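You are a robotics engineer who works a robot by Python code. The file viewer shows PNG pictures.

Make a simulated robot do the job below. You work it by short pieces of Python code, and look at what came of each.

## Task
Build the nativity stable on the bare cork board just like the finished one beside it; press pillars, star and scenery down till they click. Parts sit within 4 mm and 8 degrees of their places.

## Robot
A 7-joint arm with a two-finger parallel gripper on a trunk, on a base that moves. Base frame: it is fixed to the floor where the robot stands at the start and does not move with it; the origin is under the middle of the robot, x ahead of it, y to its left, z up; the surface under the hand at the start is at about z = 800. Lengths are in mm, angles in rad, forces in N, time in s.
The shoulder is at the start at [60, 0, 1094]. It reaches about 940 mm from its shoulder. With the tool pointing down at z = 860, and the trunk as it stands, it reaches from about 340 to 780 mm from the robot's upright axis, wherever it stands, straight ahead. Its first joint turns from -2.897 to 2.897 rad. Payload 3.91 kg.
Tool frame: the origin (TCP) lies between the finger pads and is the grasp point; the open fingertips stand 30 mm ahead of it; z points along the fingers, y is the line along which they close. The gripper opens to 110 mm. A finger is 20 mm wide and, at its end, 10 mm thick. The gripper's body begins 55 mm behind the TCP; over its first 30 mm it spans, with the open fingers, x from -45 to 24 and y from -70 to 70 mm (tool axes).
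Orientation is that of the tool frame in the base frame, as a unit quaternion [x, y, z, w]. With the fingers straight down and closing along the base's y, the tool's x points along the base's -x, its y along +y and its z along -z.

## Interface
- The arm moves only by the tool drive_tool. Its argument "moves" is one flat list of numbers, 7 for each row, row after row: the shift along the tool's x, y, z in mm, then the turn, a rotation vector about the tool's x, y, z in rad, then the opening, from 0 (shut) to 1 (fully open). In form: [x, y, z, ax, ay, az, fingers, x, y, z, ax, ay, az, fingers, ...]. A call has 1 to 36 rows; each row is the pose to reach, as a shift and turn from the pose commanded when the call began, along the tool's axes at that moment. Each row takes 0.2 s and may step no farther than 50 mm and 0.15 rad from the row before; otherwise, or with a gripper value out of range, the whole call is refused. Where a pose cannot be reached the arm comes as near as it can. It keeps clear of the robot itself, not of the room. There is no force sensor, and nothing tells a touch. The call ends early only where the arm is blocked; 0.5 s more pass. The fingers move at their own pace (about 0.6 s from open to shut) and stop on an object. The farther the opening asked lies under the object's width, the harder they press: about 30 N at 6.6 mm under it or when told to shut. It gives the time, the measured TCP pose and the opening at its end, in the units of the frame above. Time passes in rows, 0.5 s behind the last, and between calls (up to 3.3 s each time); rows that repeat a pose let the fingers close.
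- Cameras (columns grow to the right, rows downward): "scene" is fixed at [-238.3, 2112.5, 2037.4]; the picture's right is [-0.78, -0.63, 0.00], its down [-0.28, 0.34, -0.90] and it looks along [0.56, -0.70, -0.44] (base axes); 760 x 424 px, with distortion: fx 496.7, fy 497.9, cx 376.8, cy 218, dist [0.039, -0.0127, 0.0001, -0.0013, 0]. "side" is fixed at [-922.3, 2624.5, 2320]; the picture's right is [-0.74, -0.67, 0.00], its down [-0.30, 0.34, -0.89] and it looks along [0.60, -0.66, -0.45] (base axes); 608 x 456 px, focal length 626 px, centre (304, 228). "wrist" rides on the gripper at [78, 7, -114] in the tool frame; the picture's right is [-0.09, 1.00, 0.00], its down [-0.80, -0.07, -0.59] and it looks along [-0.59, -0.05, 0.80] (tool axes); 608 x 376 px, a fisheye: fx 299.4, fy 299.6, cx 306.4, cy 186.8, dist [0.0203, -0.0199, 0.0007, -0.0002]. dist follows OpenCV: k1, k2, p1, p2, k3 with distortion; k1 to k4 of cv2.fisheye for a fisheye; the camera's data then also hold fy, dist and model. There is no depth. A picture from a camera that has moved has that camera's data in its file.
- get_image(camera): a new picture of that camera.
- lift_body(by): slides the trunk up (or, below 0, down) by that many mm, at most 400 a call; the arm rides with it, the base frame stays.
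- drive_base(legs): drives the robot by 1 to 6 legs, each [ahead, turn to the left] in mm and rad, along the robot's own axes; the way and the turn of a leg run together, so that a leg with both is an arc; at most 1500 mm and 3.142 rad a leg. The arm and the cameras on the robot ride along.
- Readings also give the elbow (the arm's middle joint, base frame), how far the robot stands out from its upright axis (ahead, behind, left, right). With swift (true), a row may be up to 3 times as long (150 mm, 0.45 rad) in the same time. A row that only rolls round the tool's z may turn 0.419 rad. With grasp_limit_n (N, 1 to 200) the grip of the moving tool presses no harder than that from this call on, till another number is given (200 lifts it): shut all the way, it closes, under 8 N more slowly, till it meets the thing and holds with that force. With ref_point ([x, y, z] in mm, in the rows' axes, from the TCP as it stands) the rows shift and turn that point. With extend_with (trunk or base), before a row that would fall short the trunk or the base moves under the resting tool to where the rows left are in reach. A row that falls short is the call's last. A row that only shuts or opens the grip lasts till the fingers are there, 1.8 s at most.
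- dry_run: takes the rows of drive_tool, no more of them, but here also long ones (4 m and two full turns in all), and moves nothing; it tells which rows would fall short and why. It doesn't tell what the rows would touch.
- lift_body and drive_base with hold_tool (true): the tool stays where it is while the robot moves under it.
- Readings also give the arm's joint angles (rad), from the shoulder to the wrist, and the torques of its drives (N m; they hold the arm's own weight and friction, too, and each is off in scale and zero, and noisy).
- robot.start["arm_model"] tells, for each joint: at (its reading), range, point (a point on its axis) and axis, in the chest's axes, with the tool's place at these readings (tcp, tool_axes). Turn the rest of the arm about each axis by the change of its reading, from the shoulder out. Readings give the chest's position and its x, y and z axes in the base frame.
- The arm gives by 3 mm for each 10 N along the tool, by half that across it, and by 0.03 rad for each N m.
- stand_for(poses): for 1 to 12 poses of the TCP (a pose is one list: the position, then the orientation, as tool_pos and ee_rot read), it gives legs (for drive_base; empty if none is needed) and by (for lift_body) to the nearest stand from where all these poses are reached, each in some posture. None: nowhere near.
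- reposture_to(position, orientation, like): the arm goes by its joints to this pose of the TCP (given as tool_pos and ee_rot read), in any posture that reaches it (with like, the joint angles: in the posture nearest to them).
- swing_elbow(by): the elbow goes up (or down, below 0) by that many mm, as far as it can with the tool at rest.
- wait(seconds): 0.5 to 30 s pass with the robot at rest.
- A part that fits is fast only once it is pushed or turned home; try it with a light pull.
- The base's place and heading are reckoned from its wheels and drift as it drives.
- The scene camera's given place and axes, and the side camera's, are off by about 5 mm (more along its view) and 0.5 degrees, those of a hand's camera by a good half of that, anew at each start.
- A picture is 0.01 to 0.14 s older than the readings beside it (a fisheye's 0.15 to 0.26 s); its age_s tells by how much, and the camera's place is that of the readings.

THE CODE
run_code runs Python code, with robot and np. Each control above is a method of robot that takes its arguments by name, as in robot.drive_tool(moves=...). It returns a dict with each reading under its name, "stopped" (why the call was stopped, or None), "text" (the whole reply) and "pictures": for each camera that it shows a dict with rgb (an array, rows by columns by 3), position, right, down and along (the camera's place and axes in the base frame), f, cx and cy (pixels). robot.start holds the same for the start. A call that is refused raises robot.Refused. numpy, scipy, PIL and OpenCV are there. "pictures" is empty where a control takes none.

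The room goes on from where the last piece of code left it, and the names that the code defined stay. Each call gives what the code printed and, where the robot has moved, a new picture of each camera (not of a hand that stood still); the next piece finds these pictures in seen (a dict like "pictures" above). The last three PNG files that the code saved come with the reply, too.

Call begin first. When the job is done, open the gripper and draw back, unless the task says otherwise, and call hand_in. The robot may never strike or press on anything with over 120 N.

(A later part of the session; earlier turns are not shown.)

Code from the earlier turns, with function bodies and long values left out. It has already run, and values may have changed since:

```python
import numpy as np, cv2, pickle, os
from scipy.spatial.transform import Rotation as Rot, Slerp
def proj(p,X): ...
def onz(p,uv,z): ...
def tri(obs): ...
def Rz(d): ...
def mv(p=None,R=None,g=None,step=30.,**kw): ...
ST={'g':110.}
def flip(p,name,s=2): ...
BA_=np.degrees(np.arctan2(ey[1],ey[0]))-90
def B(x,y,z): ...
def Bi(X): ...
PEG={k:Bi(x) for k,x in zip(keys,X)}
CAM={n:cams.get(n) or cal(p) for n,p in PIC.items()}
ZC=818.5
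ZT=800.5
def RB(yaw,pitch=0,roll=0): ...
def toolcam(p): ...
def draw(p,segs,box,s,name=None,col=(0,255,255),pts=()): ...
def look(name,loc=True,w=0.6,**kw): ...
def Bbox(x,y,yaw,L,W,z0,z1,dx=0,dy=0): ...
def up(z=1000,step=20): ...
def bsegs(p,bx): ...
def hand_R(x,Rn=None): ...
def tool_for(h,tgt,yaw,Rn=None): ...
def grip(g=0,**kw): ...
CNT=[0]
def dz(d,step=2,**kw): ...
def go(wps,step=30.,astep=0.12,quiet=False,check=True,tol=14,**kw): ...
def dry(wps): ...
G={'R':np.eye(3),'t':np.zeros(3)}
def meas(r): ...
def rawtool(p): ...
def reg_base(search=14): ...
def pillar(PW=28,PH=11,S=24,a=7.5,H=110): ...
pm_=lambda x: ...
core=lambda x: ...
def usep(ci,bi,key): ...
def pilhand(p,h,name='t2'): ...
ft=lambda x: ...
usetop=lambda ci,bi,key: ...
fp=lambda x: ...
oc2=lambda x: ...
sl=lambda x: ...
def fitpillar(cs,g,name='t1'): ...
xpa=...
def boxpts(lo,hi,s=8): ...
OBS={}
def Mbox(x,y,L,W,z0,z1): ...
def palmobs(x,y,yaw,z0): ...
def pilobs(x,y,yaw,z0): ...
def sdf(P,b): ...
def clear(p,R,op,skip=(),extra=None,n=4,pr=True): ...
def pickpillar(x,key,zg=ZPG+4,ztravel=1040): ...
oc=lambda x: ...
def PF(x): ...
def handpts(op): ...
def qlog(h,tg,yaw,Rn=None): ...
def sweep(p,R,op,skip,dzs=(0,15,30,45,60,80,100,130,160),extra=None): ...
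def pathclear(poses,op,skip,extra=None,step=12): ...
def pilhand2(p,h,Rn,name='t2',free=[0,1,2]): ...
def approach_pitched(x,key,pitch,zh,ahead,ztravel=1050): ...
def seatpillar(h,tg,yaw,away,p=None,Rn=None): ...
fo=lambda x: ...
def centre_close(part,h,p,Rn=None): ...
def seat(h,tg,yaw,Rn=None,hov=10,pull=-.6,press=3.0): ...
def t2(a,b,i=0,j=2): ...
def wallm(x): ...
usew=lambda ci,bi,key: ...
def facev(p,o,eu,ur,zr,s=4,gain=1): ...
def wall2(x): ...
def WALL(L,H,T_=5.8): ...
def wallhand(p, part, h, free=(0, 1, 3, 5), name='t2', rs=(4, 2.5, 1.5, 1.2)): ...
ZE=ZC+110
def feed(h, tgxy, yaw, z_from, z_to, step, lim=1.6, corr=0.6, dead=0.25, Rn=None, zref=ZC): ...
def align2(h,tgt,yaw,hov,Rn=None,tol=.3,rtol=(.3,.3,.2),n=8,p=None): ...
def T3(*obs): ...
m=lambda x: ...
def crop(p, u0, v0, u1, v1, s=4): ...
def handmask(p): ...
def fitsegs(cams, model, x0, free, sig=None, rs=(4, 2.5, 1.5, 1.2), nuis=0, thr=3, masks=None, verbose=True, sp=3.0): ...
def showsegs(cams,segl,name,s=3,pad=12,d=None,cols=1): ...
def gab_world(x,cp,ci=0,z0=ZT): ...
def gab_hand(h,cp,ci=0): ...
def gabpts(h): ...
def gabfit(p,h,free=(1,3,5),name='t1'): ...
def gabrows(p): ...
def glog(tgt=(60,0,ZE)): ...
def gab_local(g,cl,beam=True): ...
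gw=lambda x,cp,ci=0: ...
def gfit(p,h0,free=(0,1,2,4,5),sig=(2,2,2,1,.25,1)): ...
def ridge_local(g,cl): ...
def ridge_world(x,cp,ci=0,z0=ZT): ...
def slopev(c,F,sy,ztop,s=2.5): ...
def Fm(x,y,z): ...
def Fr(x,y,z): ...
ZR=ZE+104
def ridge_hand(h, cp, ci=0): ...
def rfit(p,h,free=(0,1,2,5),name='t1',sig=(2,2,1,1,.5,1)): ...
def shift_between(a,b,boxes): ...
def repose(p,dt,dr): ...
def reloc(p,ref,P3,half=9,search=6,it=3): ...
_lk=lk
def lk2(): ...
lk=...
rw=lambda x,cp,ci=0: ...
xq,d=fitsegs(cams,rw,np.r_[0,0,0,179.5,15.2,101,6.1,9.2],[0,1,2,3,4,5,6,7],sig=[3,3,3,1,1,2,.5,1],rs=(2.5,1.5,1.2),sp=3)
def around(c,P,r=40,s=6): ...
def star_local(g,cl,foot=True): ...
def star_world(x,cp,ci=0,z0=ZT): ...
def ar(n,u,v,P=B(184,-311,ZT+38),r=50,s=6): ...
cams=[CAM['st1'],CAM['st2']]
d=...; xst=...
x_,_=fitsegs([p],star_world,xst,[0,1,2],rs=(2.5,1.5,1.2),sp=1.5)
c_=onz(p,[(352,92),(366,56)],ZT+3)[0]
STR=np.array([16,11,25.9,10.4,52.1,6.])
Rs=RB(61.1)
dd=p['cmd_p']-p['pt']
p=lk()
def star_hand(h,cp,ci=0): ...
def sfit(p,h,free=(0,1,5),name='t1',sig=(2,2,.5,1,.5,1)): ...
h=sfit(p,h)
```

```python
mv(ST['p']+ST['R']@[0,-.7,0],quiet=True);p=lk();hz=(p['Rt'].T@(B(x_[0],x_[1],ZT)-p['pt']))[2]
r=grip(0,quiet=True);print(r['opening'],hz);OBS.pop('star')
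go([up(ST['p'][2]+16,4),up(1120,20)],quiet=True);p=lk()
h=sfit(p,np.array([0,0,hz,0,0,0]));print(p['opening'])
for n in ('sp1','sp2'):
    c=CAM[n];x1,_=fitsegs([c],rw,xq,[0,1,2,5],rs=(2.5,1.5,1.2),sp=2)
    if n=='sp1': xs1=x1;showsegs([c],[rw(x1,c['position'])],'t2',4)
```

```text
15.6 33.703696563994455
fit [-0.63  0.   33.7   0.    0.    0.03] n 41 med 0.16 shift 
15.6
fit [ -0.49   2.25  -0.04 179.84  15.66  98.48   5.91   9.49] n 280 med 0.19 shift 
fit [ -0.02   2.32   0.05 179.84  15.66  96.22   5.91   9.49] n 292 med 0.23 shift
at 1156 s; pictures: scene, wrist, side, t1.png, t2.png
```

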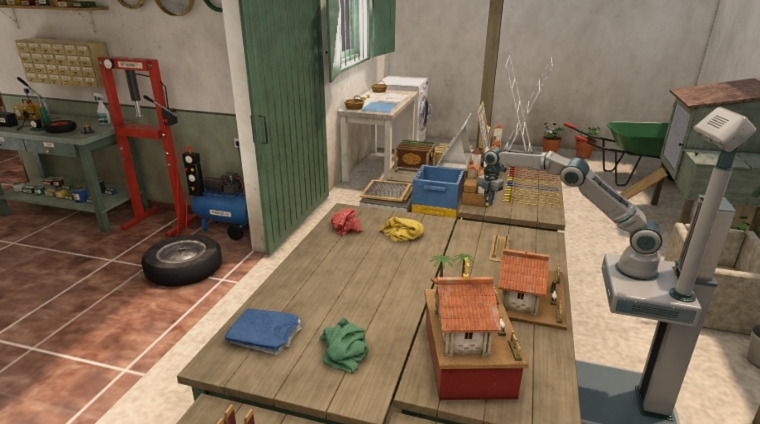

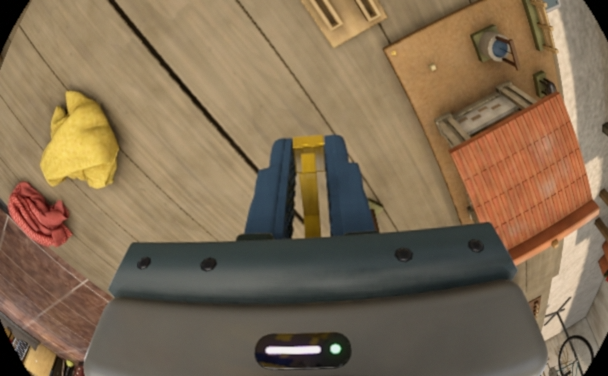

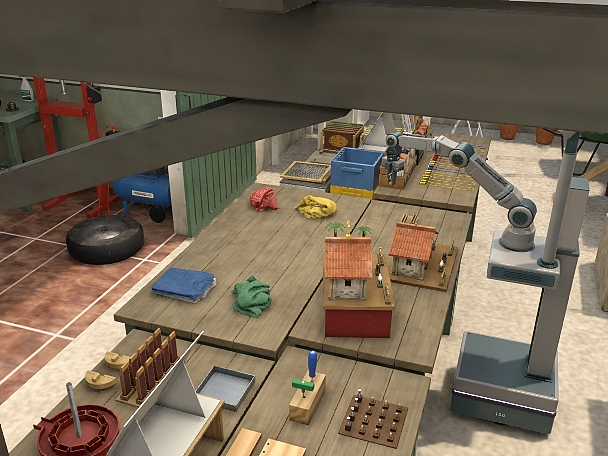

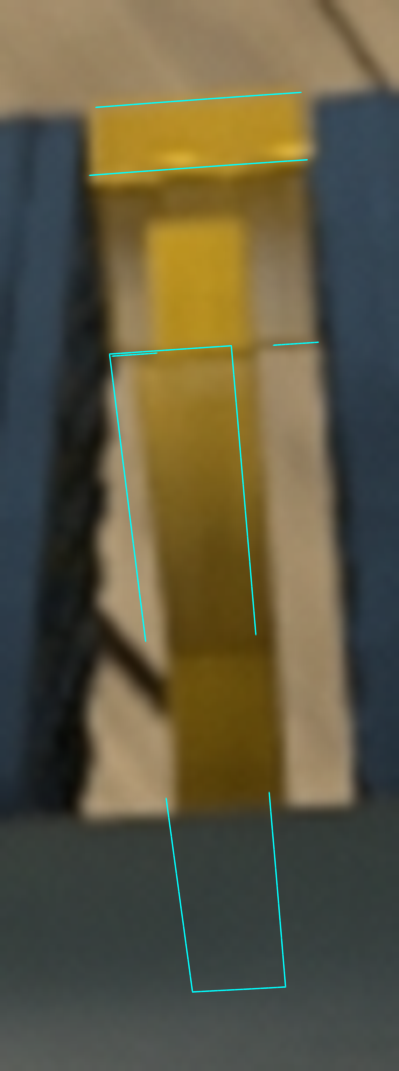

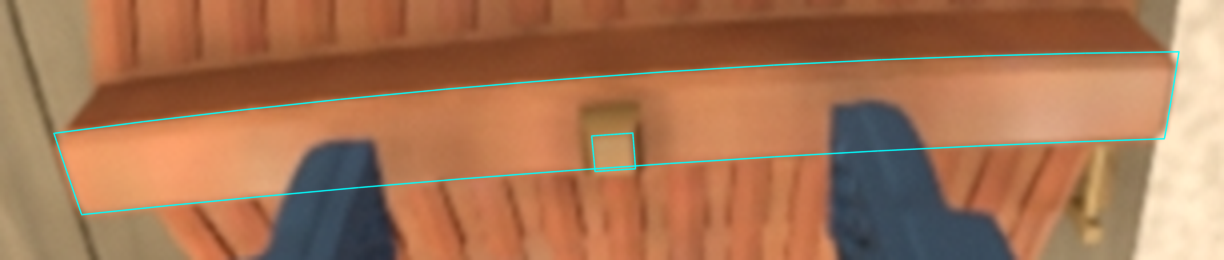

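```python
def sfit(p,h,free=(0,1,3,5),name='t1',sig=(2,1,.5,2,.5,.5),rs=(4,2.5,1.5,1.2)):
    tc=toolcam(p);m=np.ones((376,608),bool);m[120:232,296:324]=False
    def mod(h,cp,ci=0):
        S=star_hand(h,cp);return S[:0]+[s_ if i not in(2,3,5) or True else s_ for i,s_ in enumerate(S)]
    x,_=fitsegs([tc],mod,h,free,sig=sig,rs=rs,masks=[m],sp=1.5)
    if name: showsegs([tc],[star_hand(x,tc['position'])],name,7)
    return x
h=sfit(p,np.array([-.6,.2,hz,-.8,0,0]));h_b=sfit(p,np.array([-.6,.2,hz,.8,0,0]),name=None)
# roof reference
c=CAM['sp1'];dsh=B(xq[0],xq[1],xq[5])-B(xs1[0],xs1[1],xs1[5]);RS=dict(repose(c,dsh,np.zeros(3)));RS['cmd_p']=c['cmd_p']
LR=[B(x,y,ZR-21-.528*(abs(y)-8)+1) for x in(-80,-60,-40,-20,0,20,40,60,80) for y in(-14,-40,-62)]+[B(-88,1,ZR-4),B(89,1,ZR-4),B(-89,-7,ZR-20),B(89,-7,ZR-20)]
LR=np.array(LR);q=proj(RS,LR);LR=LR[(q[:,1]>14)&(q[:,1]<150)];print(len(LR))
q=reloc(dict(repose(RS,np.array([1.,-1,1]),np.zeros(3))),RS,LR);print(q['pt']-RS['pt'],q['nloc'])
im=draw(RS,[],(120,0,500,200),3,'t2',pts=LR)
```

```text
fit [-0.7  -0.04 33.7  -2.28  0.   -0.04] n 54 med 0.34 shift 
fit [-0.63  0.7  33.7   0.36  0.    0.17] n 107 med 0.16 shift 
31
[0.01 0.01 0.01] 31
at 1156 s; pictures: t1.png, t2.png
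```

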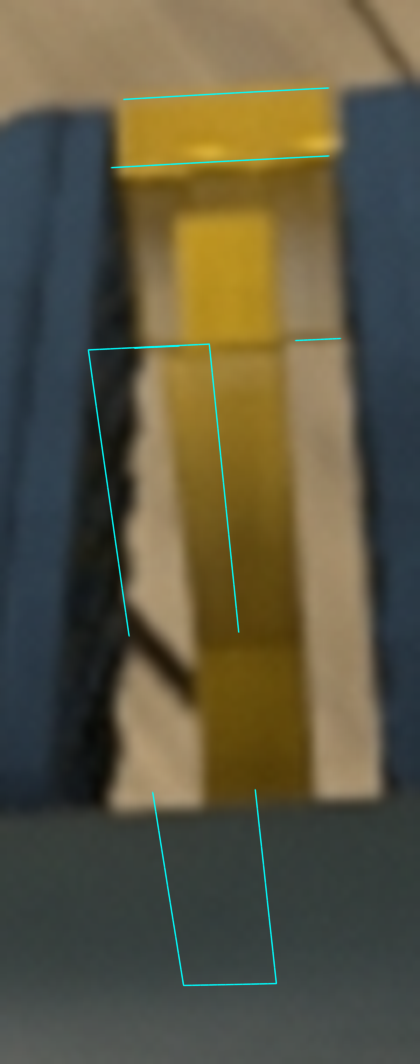

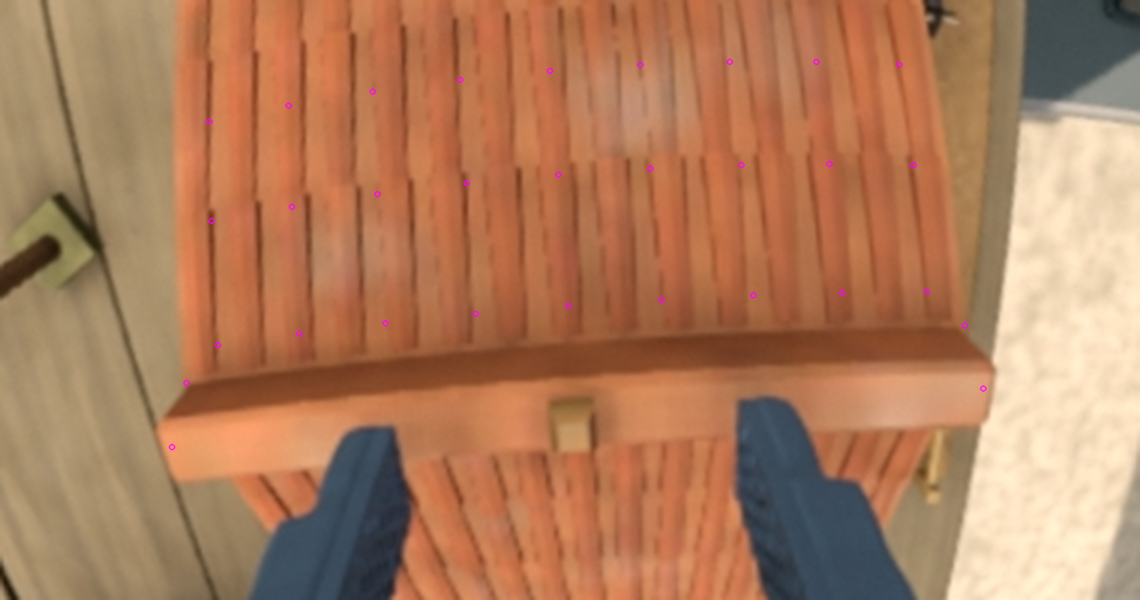

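```python
h=np.array([-.63,.62,33.7,.36,0,.1])
tS=(xq[0],xq[1],ZR-0.8)
def lk3():
    CNT[0]+=1;n='k%d'%CNT[0];p=look(n,loc=False,w=.5);p=reloc(p,RS,LR,search=5);CAM[n]=p;return p
pt,Rt=tool_for(h,(tS[0],tS[1],tS[2]+17),90)
poses=[(ST['p'],ST['R']),(B(60,-120,1130),Rt),(np.array([pt[0],pt[1],1130]),Rt),(pt,Rt)]
print(pathclear(poses,16,()))
go([(a,b,None) for a,b in poses[1:3]]+[(pt,None,None,10)],quiet=True)
lk=lk3
p=lk();print(p['nloc'],p.get('med'));print(sfit(p,h,rs=(1.5,1.2)))
p=align2(h,tS,90,10.5,rtol=(.5,.5,.6),tol=.3,p=p)
```

```text
[(9.8, 'finger', 'roof'), (57.4, 'finger', 'gableB'), (58.7, 'finger', 'gableF')]
27 0.08359078203530856
fit [-0.51  0.74 33.7   0.34  0.    0.24] n 92 med 0.25 shift 
[-0.51  0.74 33.7   0.34  0.    0.24]
part err [ 1.17 -1.64 17.42] rot [ 0.23  0.04 -0.03] | tool true-cmd [ 1.19 -1.78  0.42]
part err [-0.18 -0.53 11.43] rot [0.45 0.11 0.07] | tool true-cmd [ 1.05 -2.44  1.35]
part err [-0.27  0.52  9.83] rot [0.46 0.02 0.02] | tool true-cmd [ 0.74 -1.92  0.68]
part err [ 0.12 -0.26 10.69] rot [ 0.45  0.06 -0.  ] | tool true-cmd [ 0.96 -2.33  1.06]
at 1164 s; pictures: scene, wrist, side, t1.png
```

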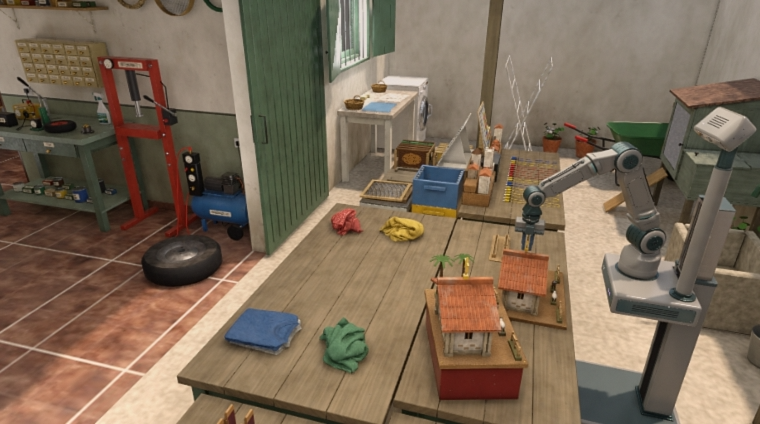

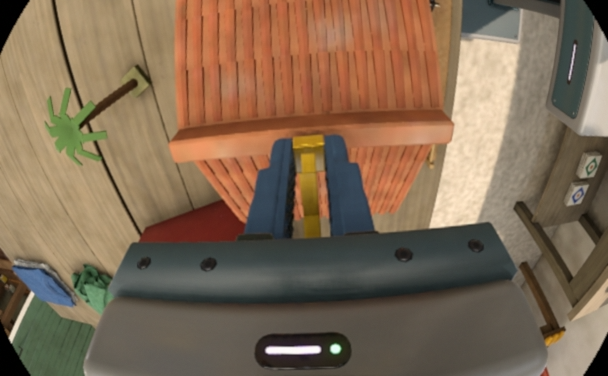

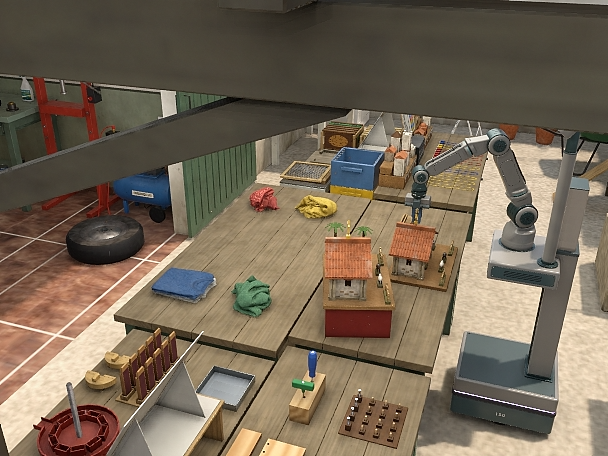

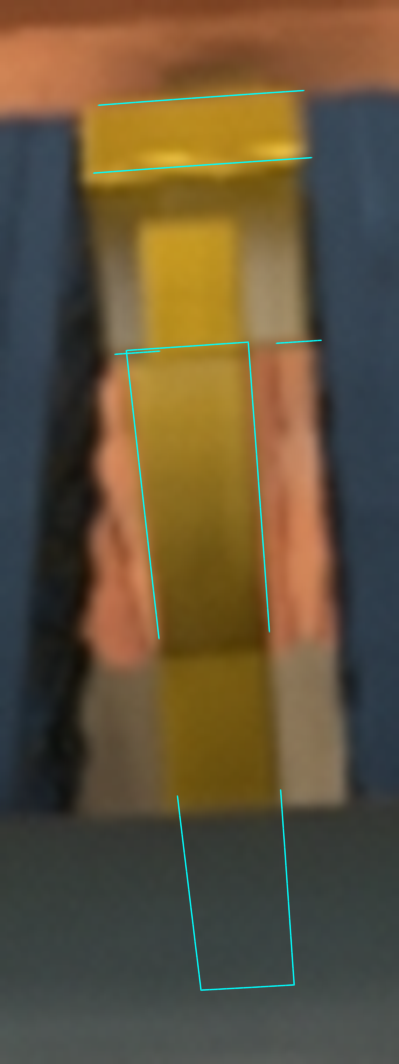

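```python
h[1]=.25;h[3]=.6
p=align2(h,tS,90,10.5,rtol=(.6,.6,.6),tol=.33,p=p)
ok=seat(h,tS,90,hov=10);print(ok)
lk=_lk
```

```text
part err [ 0.49 -0.26 10.68] rot [ 0.45 -0.18 -0.  ] | tool true-cmd [ 0.96 -2.33  1.06]
part err [ 0.49 -0.23 10.73] rot [ 0.48 -0.16  0.02] | tool true-cmd [ 1.46 -2.58  1.3 ]
part err [-0.77  0.65  9.63] rot [ 0.46 -0.27 -0.03] | tool true-cmd [ 0.63 -1.92  0.43]
part err [-0.67  0.81 10.53] rot [ 0.55 -0.2   0.04] | tool true-cmd [ 0.22 -1.36  0.72]
part err [-0.14 -0.41 10.32] rot [ 0.52 -0.14  0.  ] | tool true-cmd [ 0.32 -2.    0.53]
part err [-0.17 -0.34 10.3 ] rot [ 0.44 -0.16  0.01] | tool true-cmd [ 0.19 -2.17  0.39]
part err [ 0.81  0.11 11.1 ] rot [ 0.49 -0.14  0.04] | tool true-cmd [ 1.06 -1.99  1.05]
part err [-0.12  0.   11.05] rot [ 0.55 -0.23 -0.01] | tool true-cmd [ 0.65 -2.05  1.41]
  e [-0.77  0.06  6.06] off 1.63 n 24 J2 -25.01
  e [-0.71  0.33  4.98] off 1.74 n 25 J2 -24.89
  e [-0.46  0.    3.89] off 1.86 n 25 J2 -24.4
  e [-0.22  0.51  1.15] off 0.32 n 26 J2 -25.19
  e [-0.27  0.49  1.25] off 1.23 n 28 J2 -25.0
  e [-0.2   0.78 -0.15] off 0.62 n 27 J2 -25.68
  e [-0.21  0.87 -0.25] off 1.32 n 27 J2 -23.53
  e [-0.18  0.81 -0.26] off 2.11 n 26 J2 -23.01
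  e [-0.15  0.77 -0.3 ] off 2.87 n 26 J2 -21.88
free offset 1.63, pull at the seat -1.00
  e [-0.09  0.68 -0.03] off 4.88 n 24 J2 -20.06
  e [-0.12  0.86 -0.33] off 2.34 n 26 J2 -23.09
held
True
at 1182 s; pictures: scene, wrist, side
```

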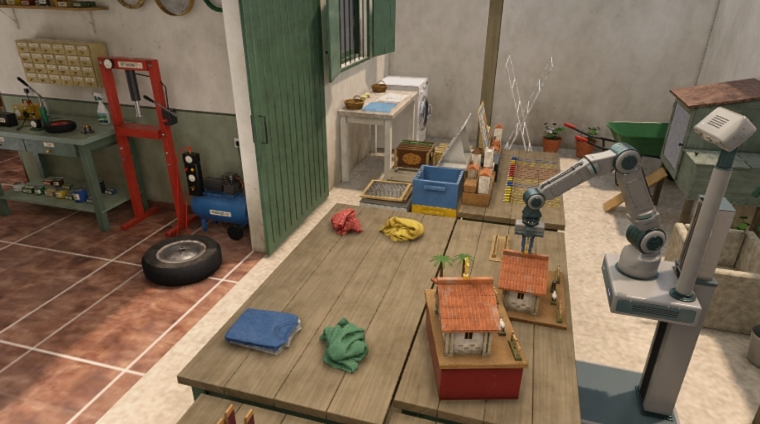

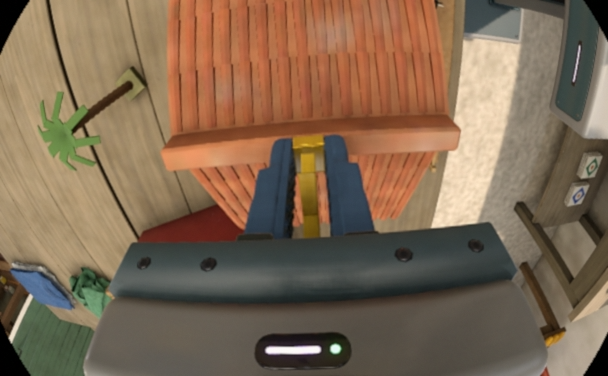

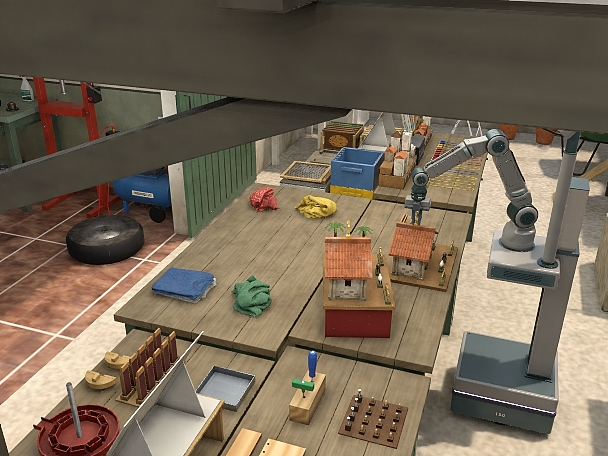

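```python
lk=lk3
try:
    dz(1.4,1);qlog(h,tS,90);dz(.7,1);qlog(h,tS,90);dz(.6,1);p,e,off=qlog(h,tS,90)
    dz(-3.6,1);p,e2,off=qlog(h,tS,90)
finally: lk=_lk
if e[2]<.2:
    dz(1.2,1);go([(None,None,30),(None,None,30)],quiet=True);go([up(ST['p'][2]+30,4),up(1190,15)],quiet=True);print('released')
    OBS['star']=[Bbox(0,0,90,52,16,ZR,ZR+80)]
    p=lk();flip(p,'t2')
```

```text
e [-0.19  0.86 -0.23] off 1.03 n 27 J2 -24.76
  e [-0.19  0.79 -0.24] off 0.33 n 25 J2 -26.71
  e [-0.2   0.87 -0.22] off -0.25 n 25 J2 -26.73
  e [-0.18  0.91 -0.31] off 3.26 n 25 J2 -22.19
released
locate: too few 2
at 1192 s; pictures: scene, wrist, side, t2.png
```

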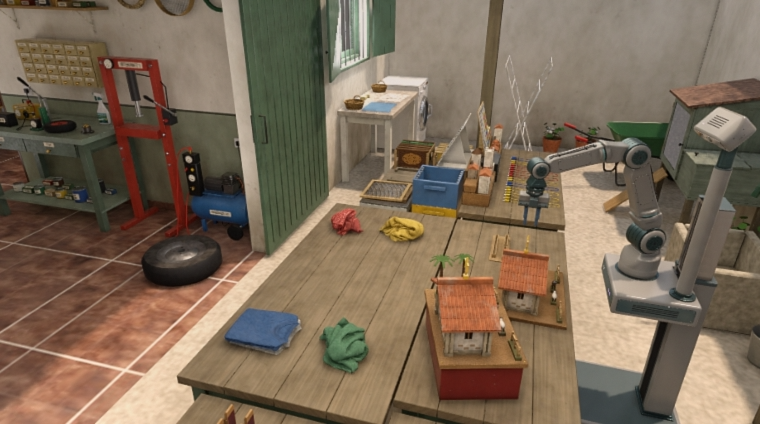

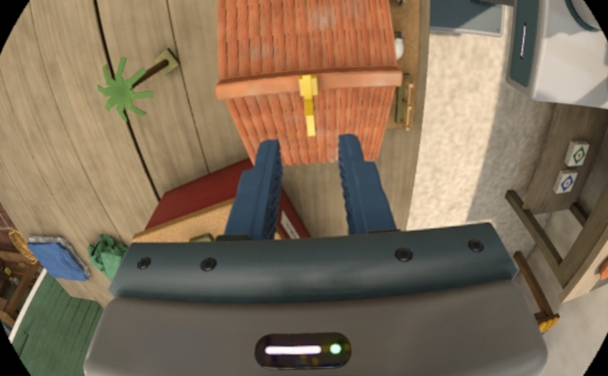

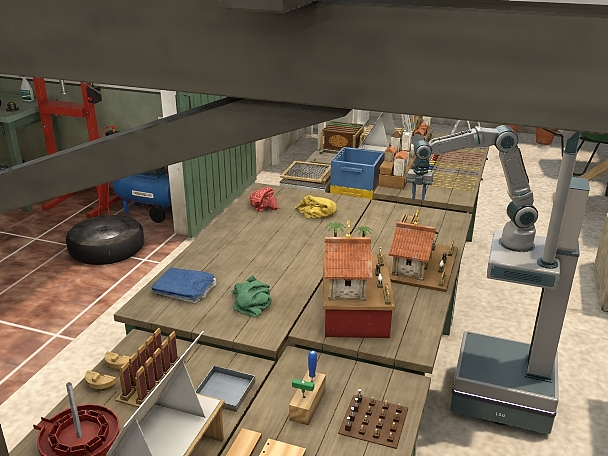

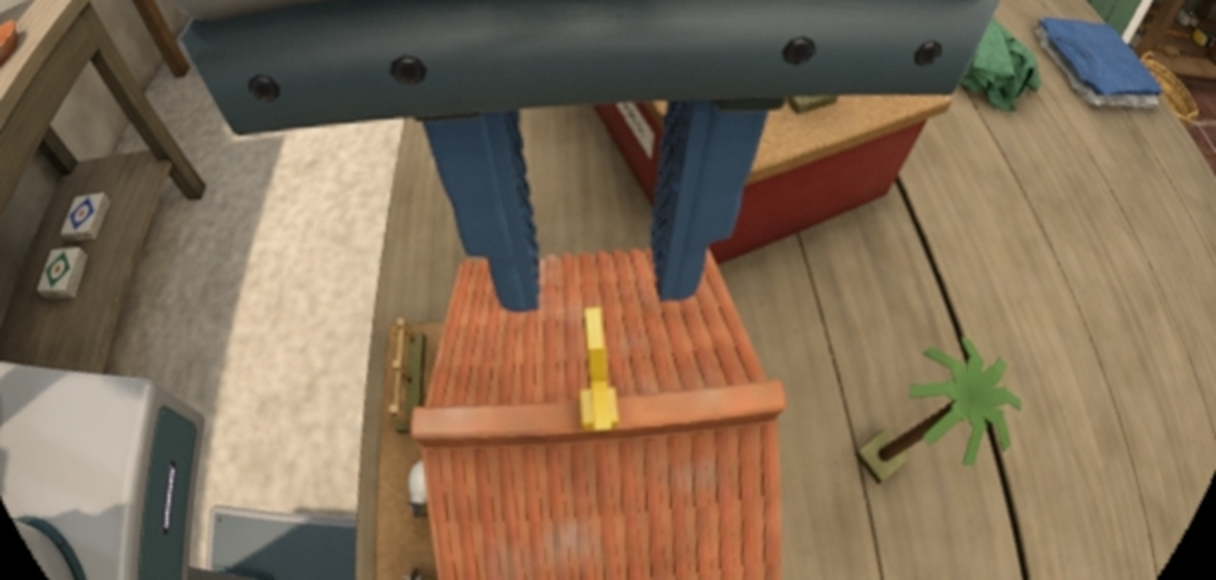

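```python
go([(B(20,-200,1190),RB(60),None),(B(80,-330,1170),RB(0),None),(B(120,-330,1150),RB(-70),None)],quiet=True)
print(xpa,[ (Bi(b[0]),b[1]) for b in OBS['palm']],Bi(np.r_[ST['last']['robot x, y, heading'][:2],0]))
PH=47
for a in (55,63,75,90,105):
    for b in (a-26.6,a+63.4):
        if not 55<b<140: continue
        Rp=RB(a-180,73);Rq=RB(b-180,73);pp=B(xpa[0],xpa[1],ZT+PH);pq=B(43.1,-205,ZC+PH);ap=Rz(BA_+a)@np.array([1.,0,0]);aq=Rz(BA_+b)@np.array([1.,0,0])
        print(a,b,'pick',sweep(pp,Rp,50,('palm',))[:2],'place',sweep(pq,Rq,34,('palm',))[:2])
        print('   ',dry([(pp-ap*90+[0,0,200],Rp,None),(pp-ap*90,None,None),(pp,None,None),(pp+[0,0,100],None,None),(pq+[130,0,100],Rq,None),(pq+[0,0,40],None,None),(pq,None,None),(pq-aq*90,None,None)])[:260])
```

```text
[ 246.56   -4.06 -153.37   36.07   35.56   11.  ] [(array([246.5,  -4. , 806. ]), array([18. , 18. ,  5.5])), (array([246.5,  -4. , 875.5]), array([ 7.,  7., 75.])), (array([246.5,  -4. , 952.5]), array([52., 21., 14.])), (array([246.5,  -4. , 952.5]), array([52., 21., 14.])), (array([246.5,  -4. , 952.5]), array([52., 21., 14.])), (array([246.5,  -4. , 952.5]), array([52., 21., 14.]))] [-515.97 -158.98    0.  ]
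55 118.4 pick [(0.6, 'wrist', 'roof'), (20.0, 'body', 'table')] place [(18.3, 'finger', 'roof'), (20.0, 'body', 'board')]
    would fall short: row 7 (row 7: joint 6 at its end (1 is at the shoulder); short by 49.0 mm and 0.209 rad; another posture of the arm reaches the last pose; with extend_with the robot looks for a place from which the rows are in reach)
63 126.4 pick [(20.0, 'body', 'table'), (26.7, 'wrist', 'roof')] place [(17.5, 'finger', 'roof'), (20.0, 'body', 'board')]
    would fall short: row 7, 8, 10 (row 7: joint 6 at its end (1 is at the shoulder); short by 82.0 mm and 0.367 rad; no clear posture reaches the last pose from here; it does with the base 100.0 mm ahead and 0.0 to the left; it does with the tool turned by [0.122
75 138.4 pick [(20.0, 'body', 'table'), (28.7, 'finger', 'table')] place [(17.8, 'finger', 'roof'), (18.0, 'body', 'rack')]
    would fall short: row 7, 8, 10 (row 7: joint 6 at its end (1 is at the shoulder); short by 134.0 mm and 0.576 rad; no clear posture reaches the last pose from here; it does with the base 100.0 mm ahead and 0.0 to the left; with extend_with the robot looks for 
90 63.4 pick [(20.0, 'body', 'table'), (28.7, 'finger', 'table')] place [(10.7, 'body', 'well'), (18.6, 'finger', 'roof')]
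    every row is in reach
105 78.4 pick [(20.0, 'body', 'table'), (28.7, 'finger', 'table')] place [(17.7, 'body', 'rack'), (20.0, 'body', 'board')]
    would fall short: row 2, 3, 4, 5 (row 2: joint 6 at its end (1 is at the shoulder); short by 120.0 mm and 0.506 rad; another posture of the arm reaches the last pose; with extend_with the robot looks for a place from which the rows are in reach)
at 1198 s; pictures: scene, wrist, side
```

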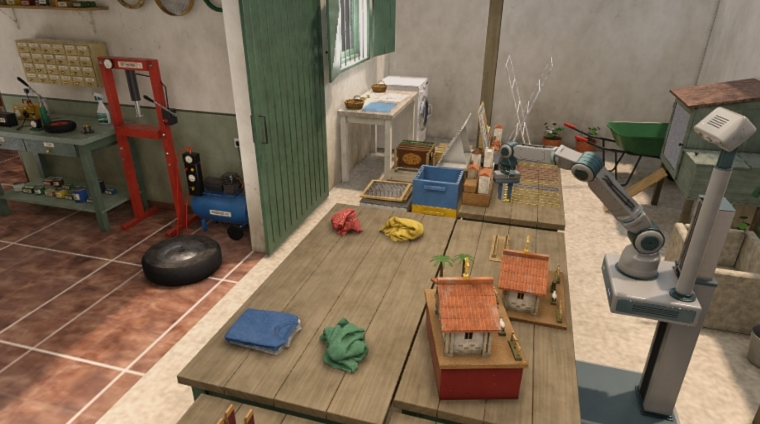

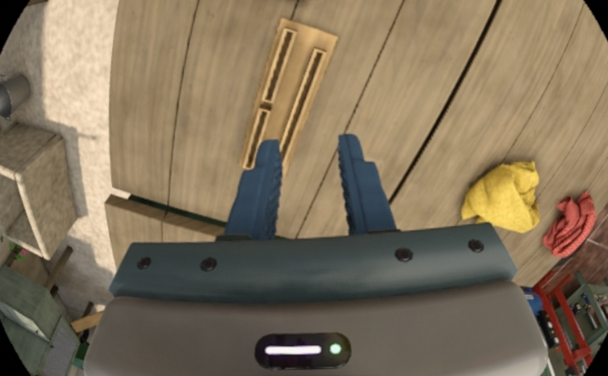

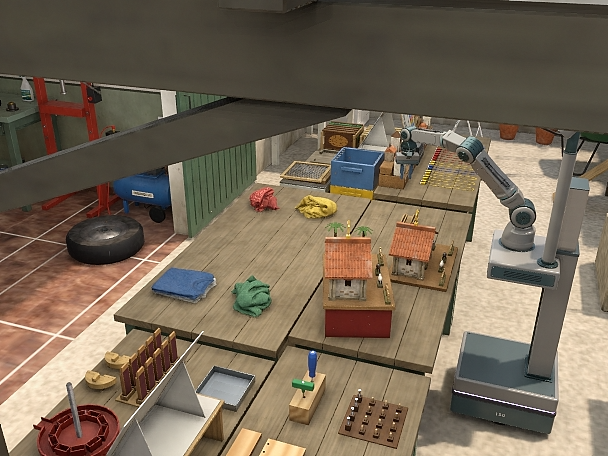

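```python
am=robot.start['arm_model'];print(am)
def plan(a,PH=47,pit=73):
    b=a-26.6;Rp=RB(a-180,pit);Rq=RB(b-180,pit);pp=B(xpa[0],xpa[1],ZT+PH);pq=B(43.1,-205,ZC+PH);ap=Rz(BA_+a)@np.array([1.,0,0]);aq=Rz(BA_+b)@np.array([1.,0,0])
    return [(pp-ap*90+[0,0,200],Rp,None),(pp-ap*90,None,None),(pp,None,None),(pp+[0,0,100],None,None),(pq+[130,0,100],Rq,None),(pq+[0,0,40],None,None),(pq,None,None),(pq-aq*90,None,None)],Rq,pq
for a in (93,96,99):
    w,Rq,pq=plan(a);print(a,sweep(pq,Rq,30,('palm','board')),dry(w)[:150])
print([(Bi(b[0]),b[1]) for b in OBS['well']+OBS['rack']]);print({k:(v.min(0),v.max(0)) for k,v in handpts(30).items()})
```

```text
{'at': [0.08622, 0.2447, -0.25709, 2.01812, 0.07941, 0.88802, -0.38624], 'range': [[-2.86234, 2.86234], [-1.46608, 2.05949], [-2.56563, 2.56563], [0.03491, 2.56563], [-2.86234, 2.86234], [-2.00713, 2.00713], [-3.00197, 3.00197]], 'point': [[60.0, 0.0, -159.9], [60.0, 0.0, 0.1], [87.5, -2.4, 110.7], [186.2, -20.6, 359.9], [289.8, -59.5, 318.4], [460.9, -129.1, 168.3], [460.9, -129.1, 98.3]], 'axis': [[0.0, 0.0, -1.0], [0.086, 0.9963, 0.0], [0.2414, -0.0209, 0.9702], [0.329, 0.9423, -0.0616], [0.7187, -0.2922, -0.631], [0.3766, 0.9264, 0.0], [0.0, 0.0, -1.0]], 'slides': [False, False, False, False, False, False, False], 'tcp': [460.9, -129.1, -36.7], 'tool_axes': [[-1.0, 0.0, 0.0], [0.0, 1.0, 0.0], [0.0, 0.0, -1.0]]}
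93 [(14.5, 'body', 'well'), (18.8, 'body', 'rack'), (20.0, 'finger', 'roof')] would fall short: row 3, 4 (row 3: the arm is stretched; short by 75.0 mm and 0.0 rad; another posture of the arm reaches the last pose; with extend_w
96 [(17.4, 'body', 'rack'), (18.3, 'body', 'well'), (20.6, 'finger', 'roof')] would fall short: row 2, 3, 4, 5 (row 2: the arm is stretched; short by 29.0 mm and 0.122 rad; another posture of the arm reaches the last pose; with 
99 [(16.7, 'body', 'rack'), (21.3, 'finger', 'roof'), (22.3, 'body', 'well')] would fall short: row 2, 3, 4, 5 (row 2: the arm is stretched; short by 69.0 mm and 0.297 rad; another posture of the arm reaches the last pose; with 
[(array([ -55. , -200. ,  837.5]), array([22., 22., 19.])), (array([ -55., -200.,  858.]), array([ 3. , 22. , 39.5])), (array([ 110. , -430. ,  802.5]), array([ 44. , 137.5,   2. ])), (array([  85., -430.,  814.]), array([  9. , 125. ,  13.5])), (array([ 135., -430.,  814.]), array([  9. , 110. ,  13.5]))]
{'finger': (array([-11., -32., -55.]), array([11., 32., 30.])), 'body': (array([ -45.,  -58., -110.]), array([ 26.,  58., -55.])), 'cam': (array([  40.,  -13., -145.]), array([102.,  27., -94.])), 'wrist': (array([ -47.55,  -47.89, -260.  ]), array([  48.  ,   47.89, -110.  ]))}
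at 1198 s; pictures: scene, wrist, side
```

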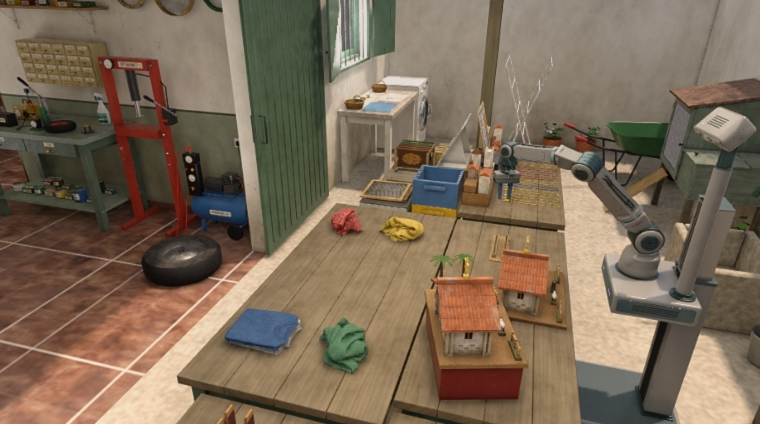

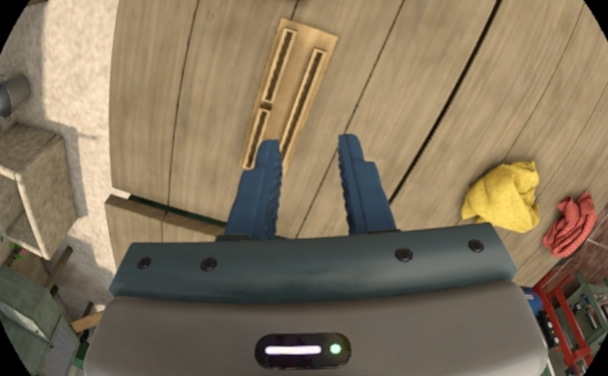

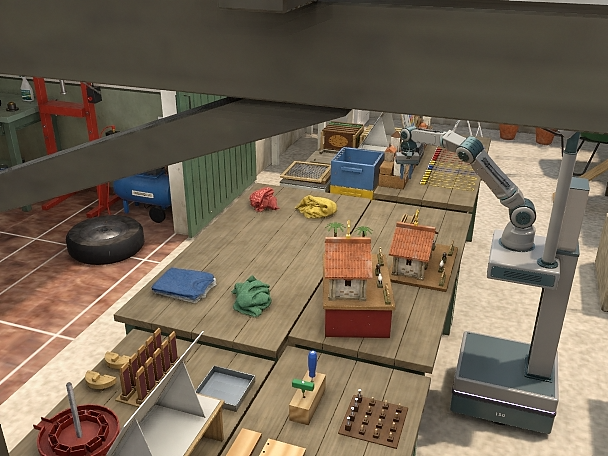

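```python
mv(B(-125,-270,1130),RB(-20),quiet=True)
r=robot.drive_base(legs=[[100,0]]);print(r['stopped'],r['robot x, y, heading']);ST['last']=r
p=reg_base()
def links(r):
    q=np.array(r['joint angles'])-np.array(am['at']);P=np.array(am['point'],float);A=np.array(am['axis'],float);tcp=np.array(am['tcp'],float)
    for i in range(7):
        Rm=Rot.from_rotvec(A[i]*q[i]).as_matrix();P[i+1:]=P[i]+(P[i+1:]-P[i])@Rm.T;A[i+1:]=A[i+1:]@Rm.T;tcp=P[i]+Rm@(tcp-P[i])
    C=np.array(r['chest axes']).T;W=lambda X:(np.array(r['chest position'])+X@C.T)@G['R'].T+G['t']
    return W(P),W(tcp)
def armclear(r=None,skip=()):
    P,t=links(r or ST['last']);o=[]
    for nm,a,b,rad in(('upper',P[1],P[3],60),('fore',P[3],P[5],55),('wr',P[5],P[6],55)):
        X=np.linspace(a,b,25)
        for k,bs in OBS.items():
            if k not in skip: o.append((round(float(min(sdf(X,b_).min() for b_ in bs))-rad),nm,k))
    return sorted(o)[:3],Bi(P[3]),Bi(P[5]),t-ST['p']
print(armclear())
mv(B(150,-300,1130),RB(-75),quiet=True)
for a in (98,102,106,110):
    w,Rq,pq=plan(a);print(a,sweep(pq,Rq,30,('palm','board')),dry(w)[:150])
```

```text
None [88.9, 40.7, 0.393]
locate n 95 inl 95 med px 0.07 corr [-0.77 -2.37  0.81 -0.02 -0.37 -0.04]
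drift -0.044287091858968196 [-0.77 -2.37  0.81] tool [ -26.69 -269.64 1130.58]
([(234, 'wr', 'star'), (236, 'upper', 'fenceR'), (237, 'upper', 'roof')], array([-335.6 , -178.66, 1475.28]), array([ -26.07, -271.16, 1335.39]), array([ 0.14, -0.14, -0.18]))
98 [(16.8, 'body', 'rack'), (20.9, 'body', 'well'), (21.1, 'finger', 'roof')] every row is in reach
102 [(17.2, 'body', 'rack'), (22.1, 'finger', 'roof'), (26.3, 'body', 'well')] every row is in reach
106 [(17.9, 'body', 'rack'), (23.3, 'finger', 'roof'), (31.4, 'body', 'well')] every row is in reach
110 [(18.8, 'body', 'rack'), (24.7, 'finger', 'roof'), (36.6, 'body', 'well')] every row is in reach
at 1204 s; pictures: scene, wrist, side
```

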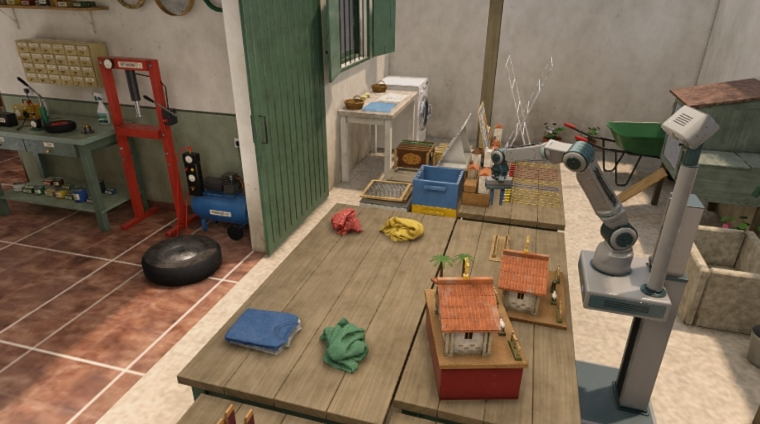

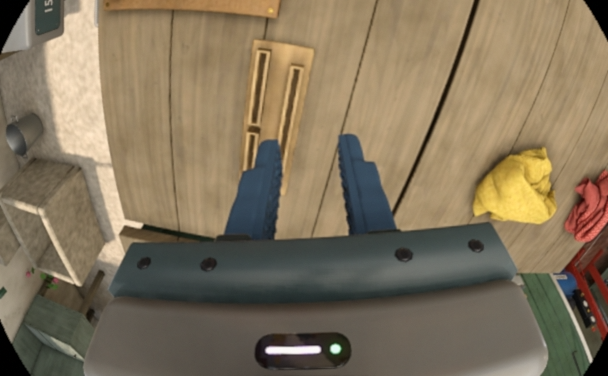

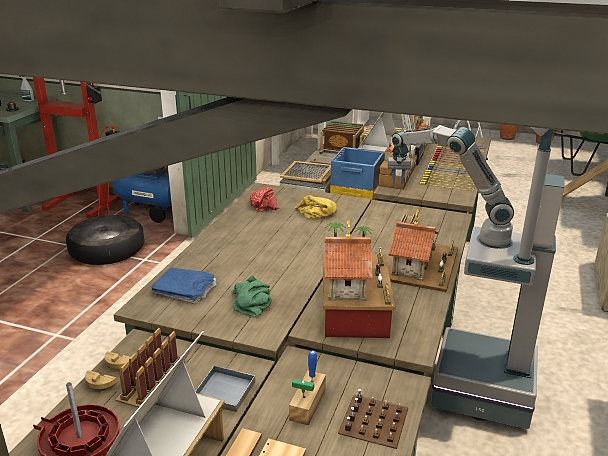

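```python
aP=102;w,Rq,pq=plan(aP);aq=Rz(BA_+aP-26.6)@np.array([1.,0,0])
mv(B(100,-260,1080),Rq,60,quiet=True,astep=.1);print(armclear())
mv(pq+[0,0,120]-aq*20,quiet=True,step=20);print(armclear())
mv(pq+[0,0,30],quiet=True,step=12);print(armclear());p=look('pp0');flip(p,'t2');print((p['pt']-p['cmd_p'])@Rz(BA_),ST['last']['joint angles'])
im=draw(p,bsegs(p,[Bbox(PEG['palm'][0],PEG['palm'][1],0,8,8,ZC,ZC+8)]),(256,176,356,246),8,'t1')
```

```text
([(231, 'upper', 'roof'), (236, 'wr', 'rack'), (238, 'upper', 'fenceR')], array([-114.22, -248.66, 1376.55]), array([  48.09, -451.33, 1138.83]), array([-1.17, -2.19, -0.45]))
([(132, 'wr', 'well'), (154, 'wr', 'rack'), (160, 'wr', 'roof')], array([ -86.99, -254.49, 1348.66]), array([ -14.36, -414.16, 1043.44]), array([-1.91, -0.95, -1.45]))
([(73, 'wr', 'rack'), (74, 'wr', 'well'), (80, 'wr', 'table')], array([ -40.56, -264.6 , 1281.8 ]), array([  -9.3 , -394.18,  955.97]), array([-2.66, -0.61,  0.5 ]))
locate n 43 inl 43 med px 0.10 corr [ 0.99 -0.53  0.55 -0.06  0.09 -0.02]
[ 0.06 -0.7   1.37] [0.279, 0.963, -0.363, 2.061, 1.347, 1.595, 0.086]
at 1212 s; pictures: scene, wrist, side, t2.png, t1.png
```

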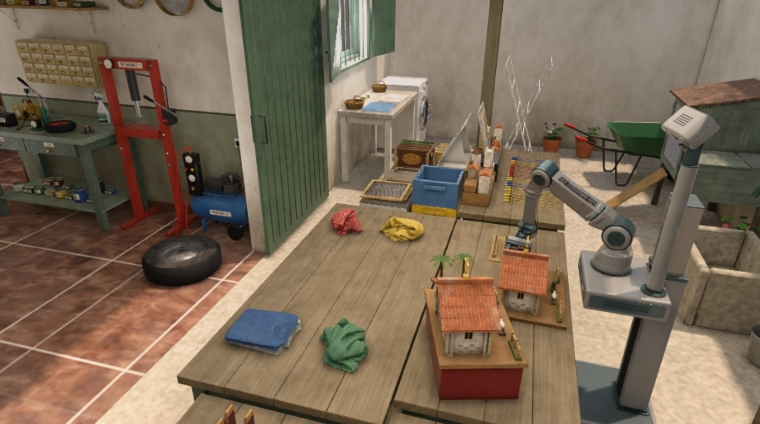

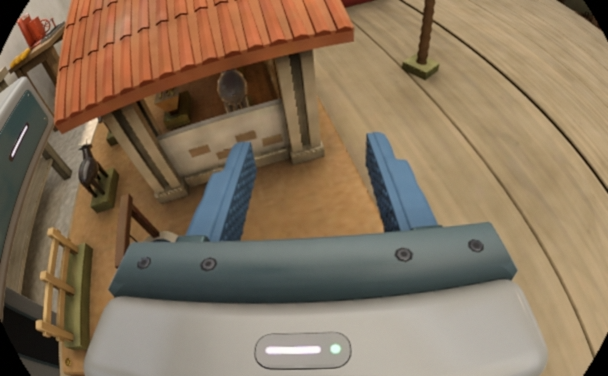

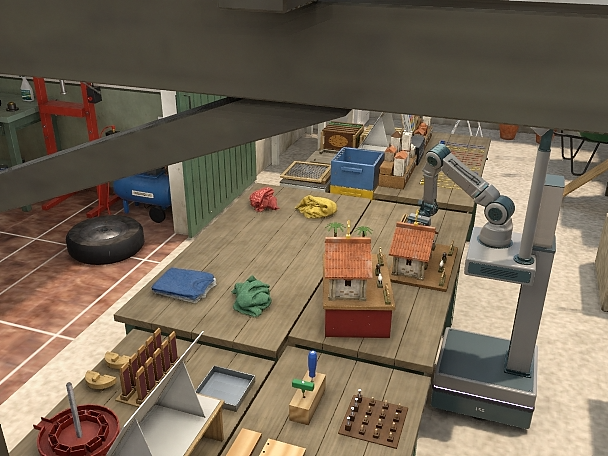

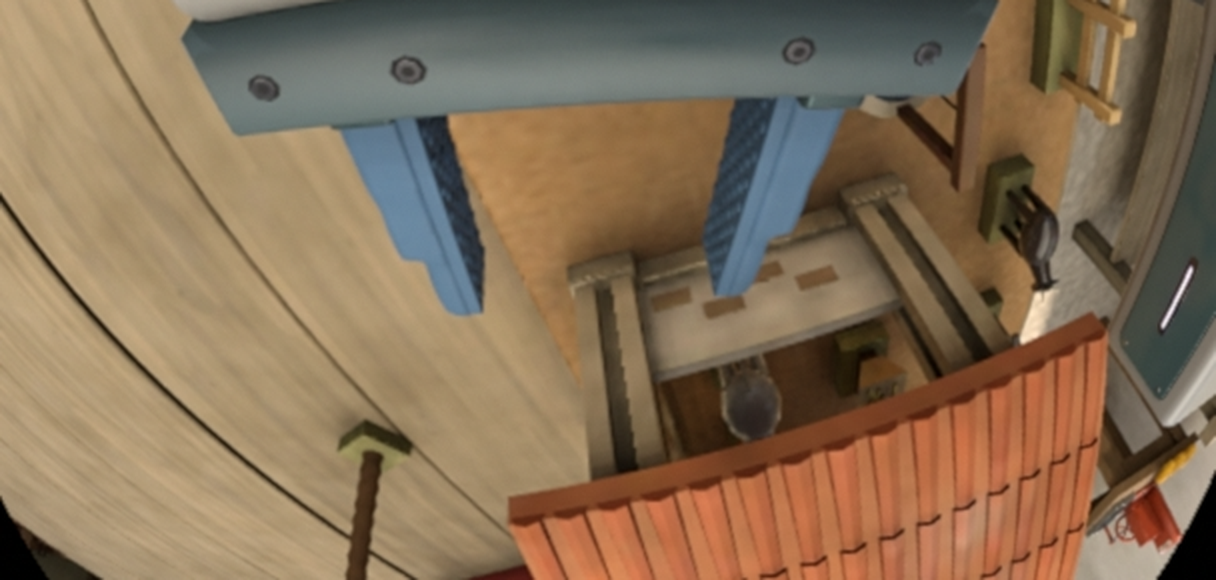

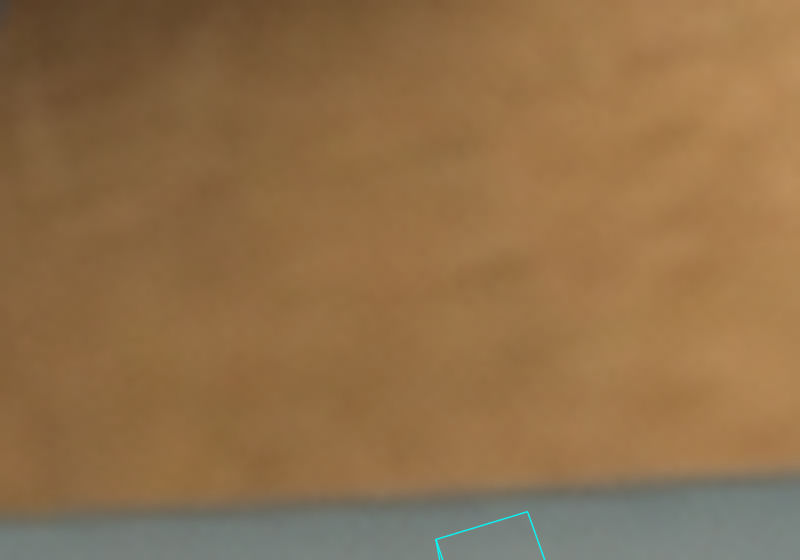

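```python
mv(pq+[0,0,8],quiet=True,step=8);print(armclear());RP=look('pp1');p=RP;print((p['pt']-p['cmd_p'])@Rz(BA_))
pgx=PEG['palm']
def pegm(x,cp,ci=0):
    S=[];A=lambda a,b:B(x[0]+a,x[1]+b,ZC+8+x[2])
    for s_ in(-1,1): S+=[(A(-3,3*s_),A(3,3*s_)),(A(3*s_,-3),A(3*s_,3))]
    return S
xp_,_=fitsegs([p],pegm,[pgx[0],pgx[1],0],[0,1],rs=(2,1.5,1.2),sp=1)
def ony(c,uv,y):
    a=Bi(c['position']);b=Bi(onz(c,[uv],a[2]-100)[0]);t=(y-a[1])/(b[1]-a[1]);return B(*(a+t*(b-a)))
LP=[B(x,-146,ZE+8) for x in(-88,88)]+[B(x,y,ZR-21-.528*(abs(y)-8)+1) for x in(-70,-35,0,35,70) for y in(-138,)]
LP+=[B(-60,-124,ZC+8),B(-72,-124,ZC+8),B(72,-124,ZC+8),B(-28,-113,ZC+32),B(-10,-113,ZC+26),B(-45,-113,ZC+57),B(47,-113,ZC+57),B(60,-122,ZC+95),B(-60,-122,ZC+85),B(-137,-108,ZC+10),B(-137,-85,ZC+42),B(-55,-182,ZC+78),B(-156.6,-157,ZC+45),B(-156.6,-195,ZC+45),B(-156.6,-155,ZC+10),B(-57,-18,ZC+10)]
LP=np.array(LP);draw(p,[],(0,0,608,300),2,'t2',pts=LP)
showsegs([p],[pegm(xp_,None)],'t1',10)
```

```text
([(54, 'wr', 'rack'), (58, 'wr', 'table'), (63, 'wr', 'board')], array([ -31.55, -270.55, 1262.57]), array([  -9.05, -393.25,  933.38]), array([-2.65,  0.55,  0.55]))
locate n 48 inl 48 med px 0.16 corr [ 0.54 -0.27  0.55 -0.05 -0.02 -0.04]
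[0.09 0.24 0.48]
Traceback (most recent call last):
  File "code162", line 7, in <module>
    xp_,_=fitsegs([p],pegm,[pgx[0],pgx[1],0],[0,1],rs=(2,1.5,1.2),sp=1)
          ~~~~~~~^^^^^^^^^^^^^^^^^^^^^^^^^^^^^^^^^^^^^^^^^^^^^^^^^^^^^^
  File "code117", line 47, in fitsegs
    s_=least_squares(res,np.r_[x[free],d.ravel()],loss='soft_l1',f_scale=.3);x[free]=s_.x[:nf];d=s_.x[nf:].reshape(nc,3)
  File "code117", line 40, in res
    b_=ob[ob[:,0]==ci]
          ~~^^^^^
IndexError: too many indices for array: array is 1-dimensional, but 2 were indexed
at 1213 s; pictures: scene, wrist, side
```

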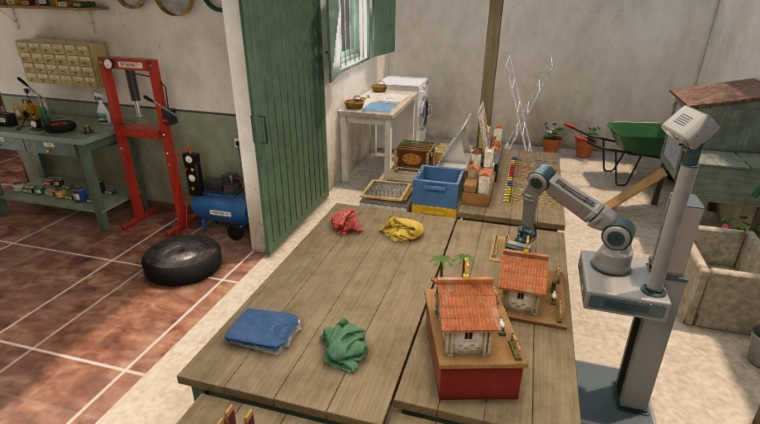

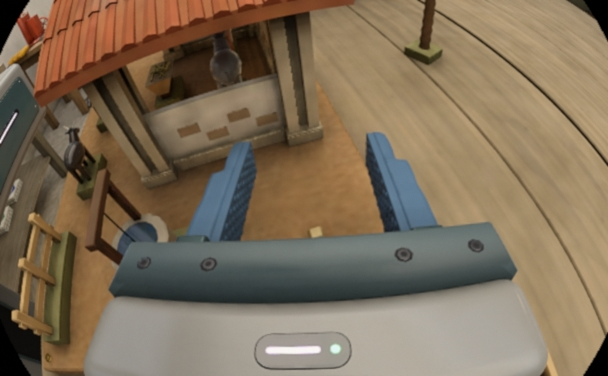

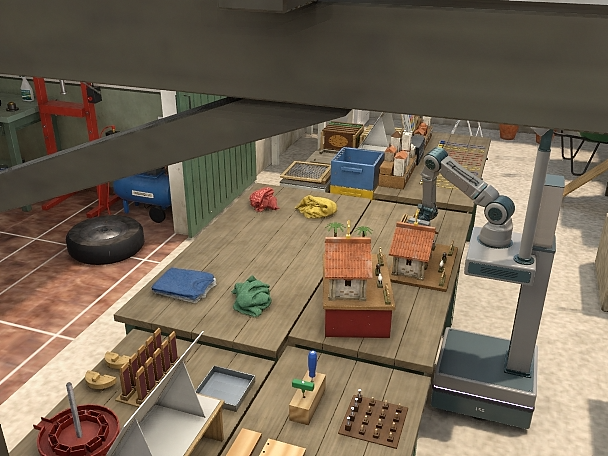

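```python
m=np.zeros((376,608),bool);m[236:]=True
xp_,_=fitsegs([p],pegm,[pgx[0],pgx[1],0],[0,1],rs=(2,1.5,1.2),sp=1,masks=[m])
LP=[B(x,-146,ZE+8) for x in(-88,)]+[B(x,y,ZR-21-.528*(abs(y)-8)+1) for x in(-70,-35,0) for y in(-140,)]
LP+=[B(-60,-124,ZC+8),B(-72,-124,ZC+8),B(72,-124,ZC+8),B(-28,-113,ZC+32),B(-10,-113,ZC+26),B(8,-113,ZC+32),B(-45,-113,ZC+57),B(47,-113,ZC+57),B(-60,-122,ZC+95),B(-137,-108,ZC+10),B(-137,-85,ZC+42),B(-55,-182,ZC+78),B(-55,-218,ZC+78),B(-156.6,-157,ZC+45),B(-156.6,-195,ZC+45),B(-156.6,-233,ZC+45),B(-150,-152,ZC+10),B(-57,-18,ZC+20),B(13,-75,ZC+48)]
LP=np.array(LP);q=proj(p,LP);LP=LP[q[:,1]>11];draw(p,[],(0,0,608,330),2,'t2',pts=LP)
showsegs([p],[pegm([pgx[0],pgx[1],0],None)],'t1',10)
```

```text
fit [  42.97 -204.95    0.  ] n 23 med 0.27 shift
at 1213 s; pictures: t2.png, t1.png
```

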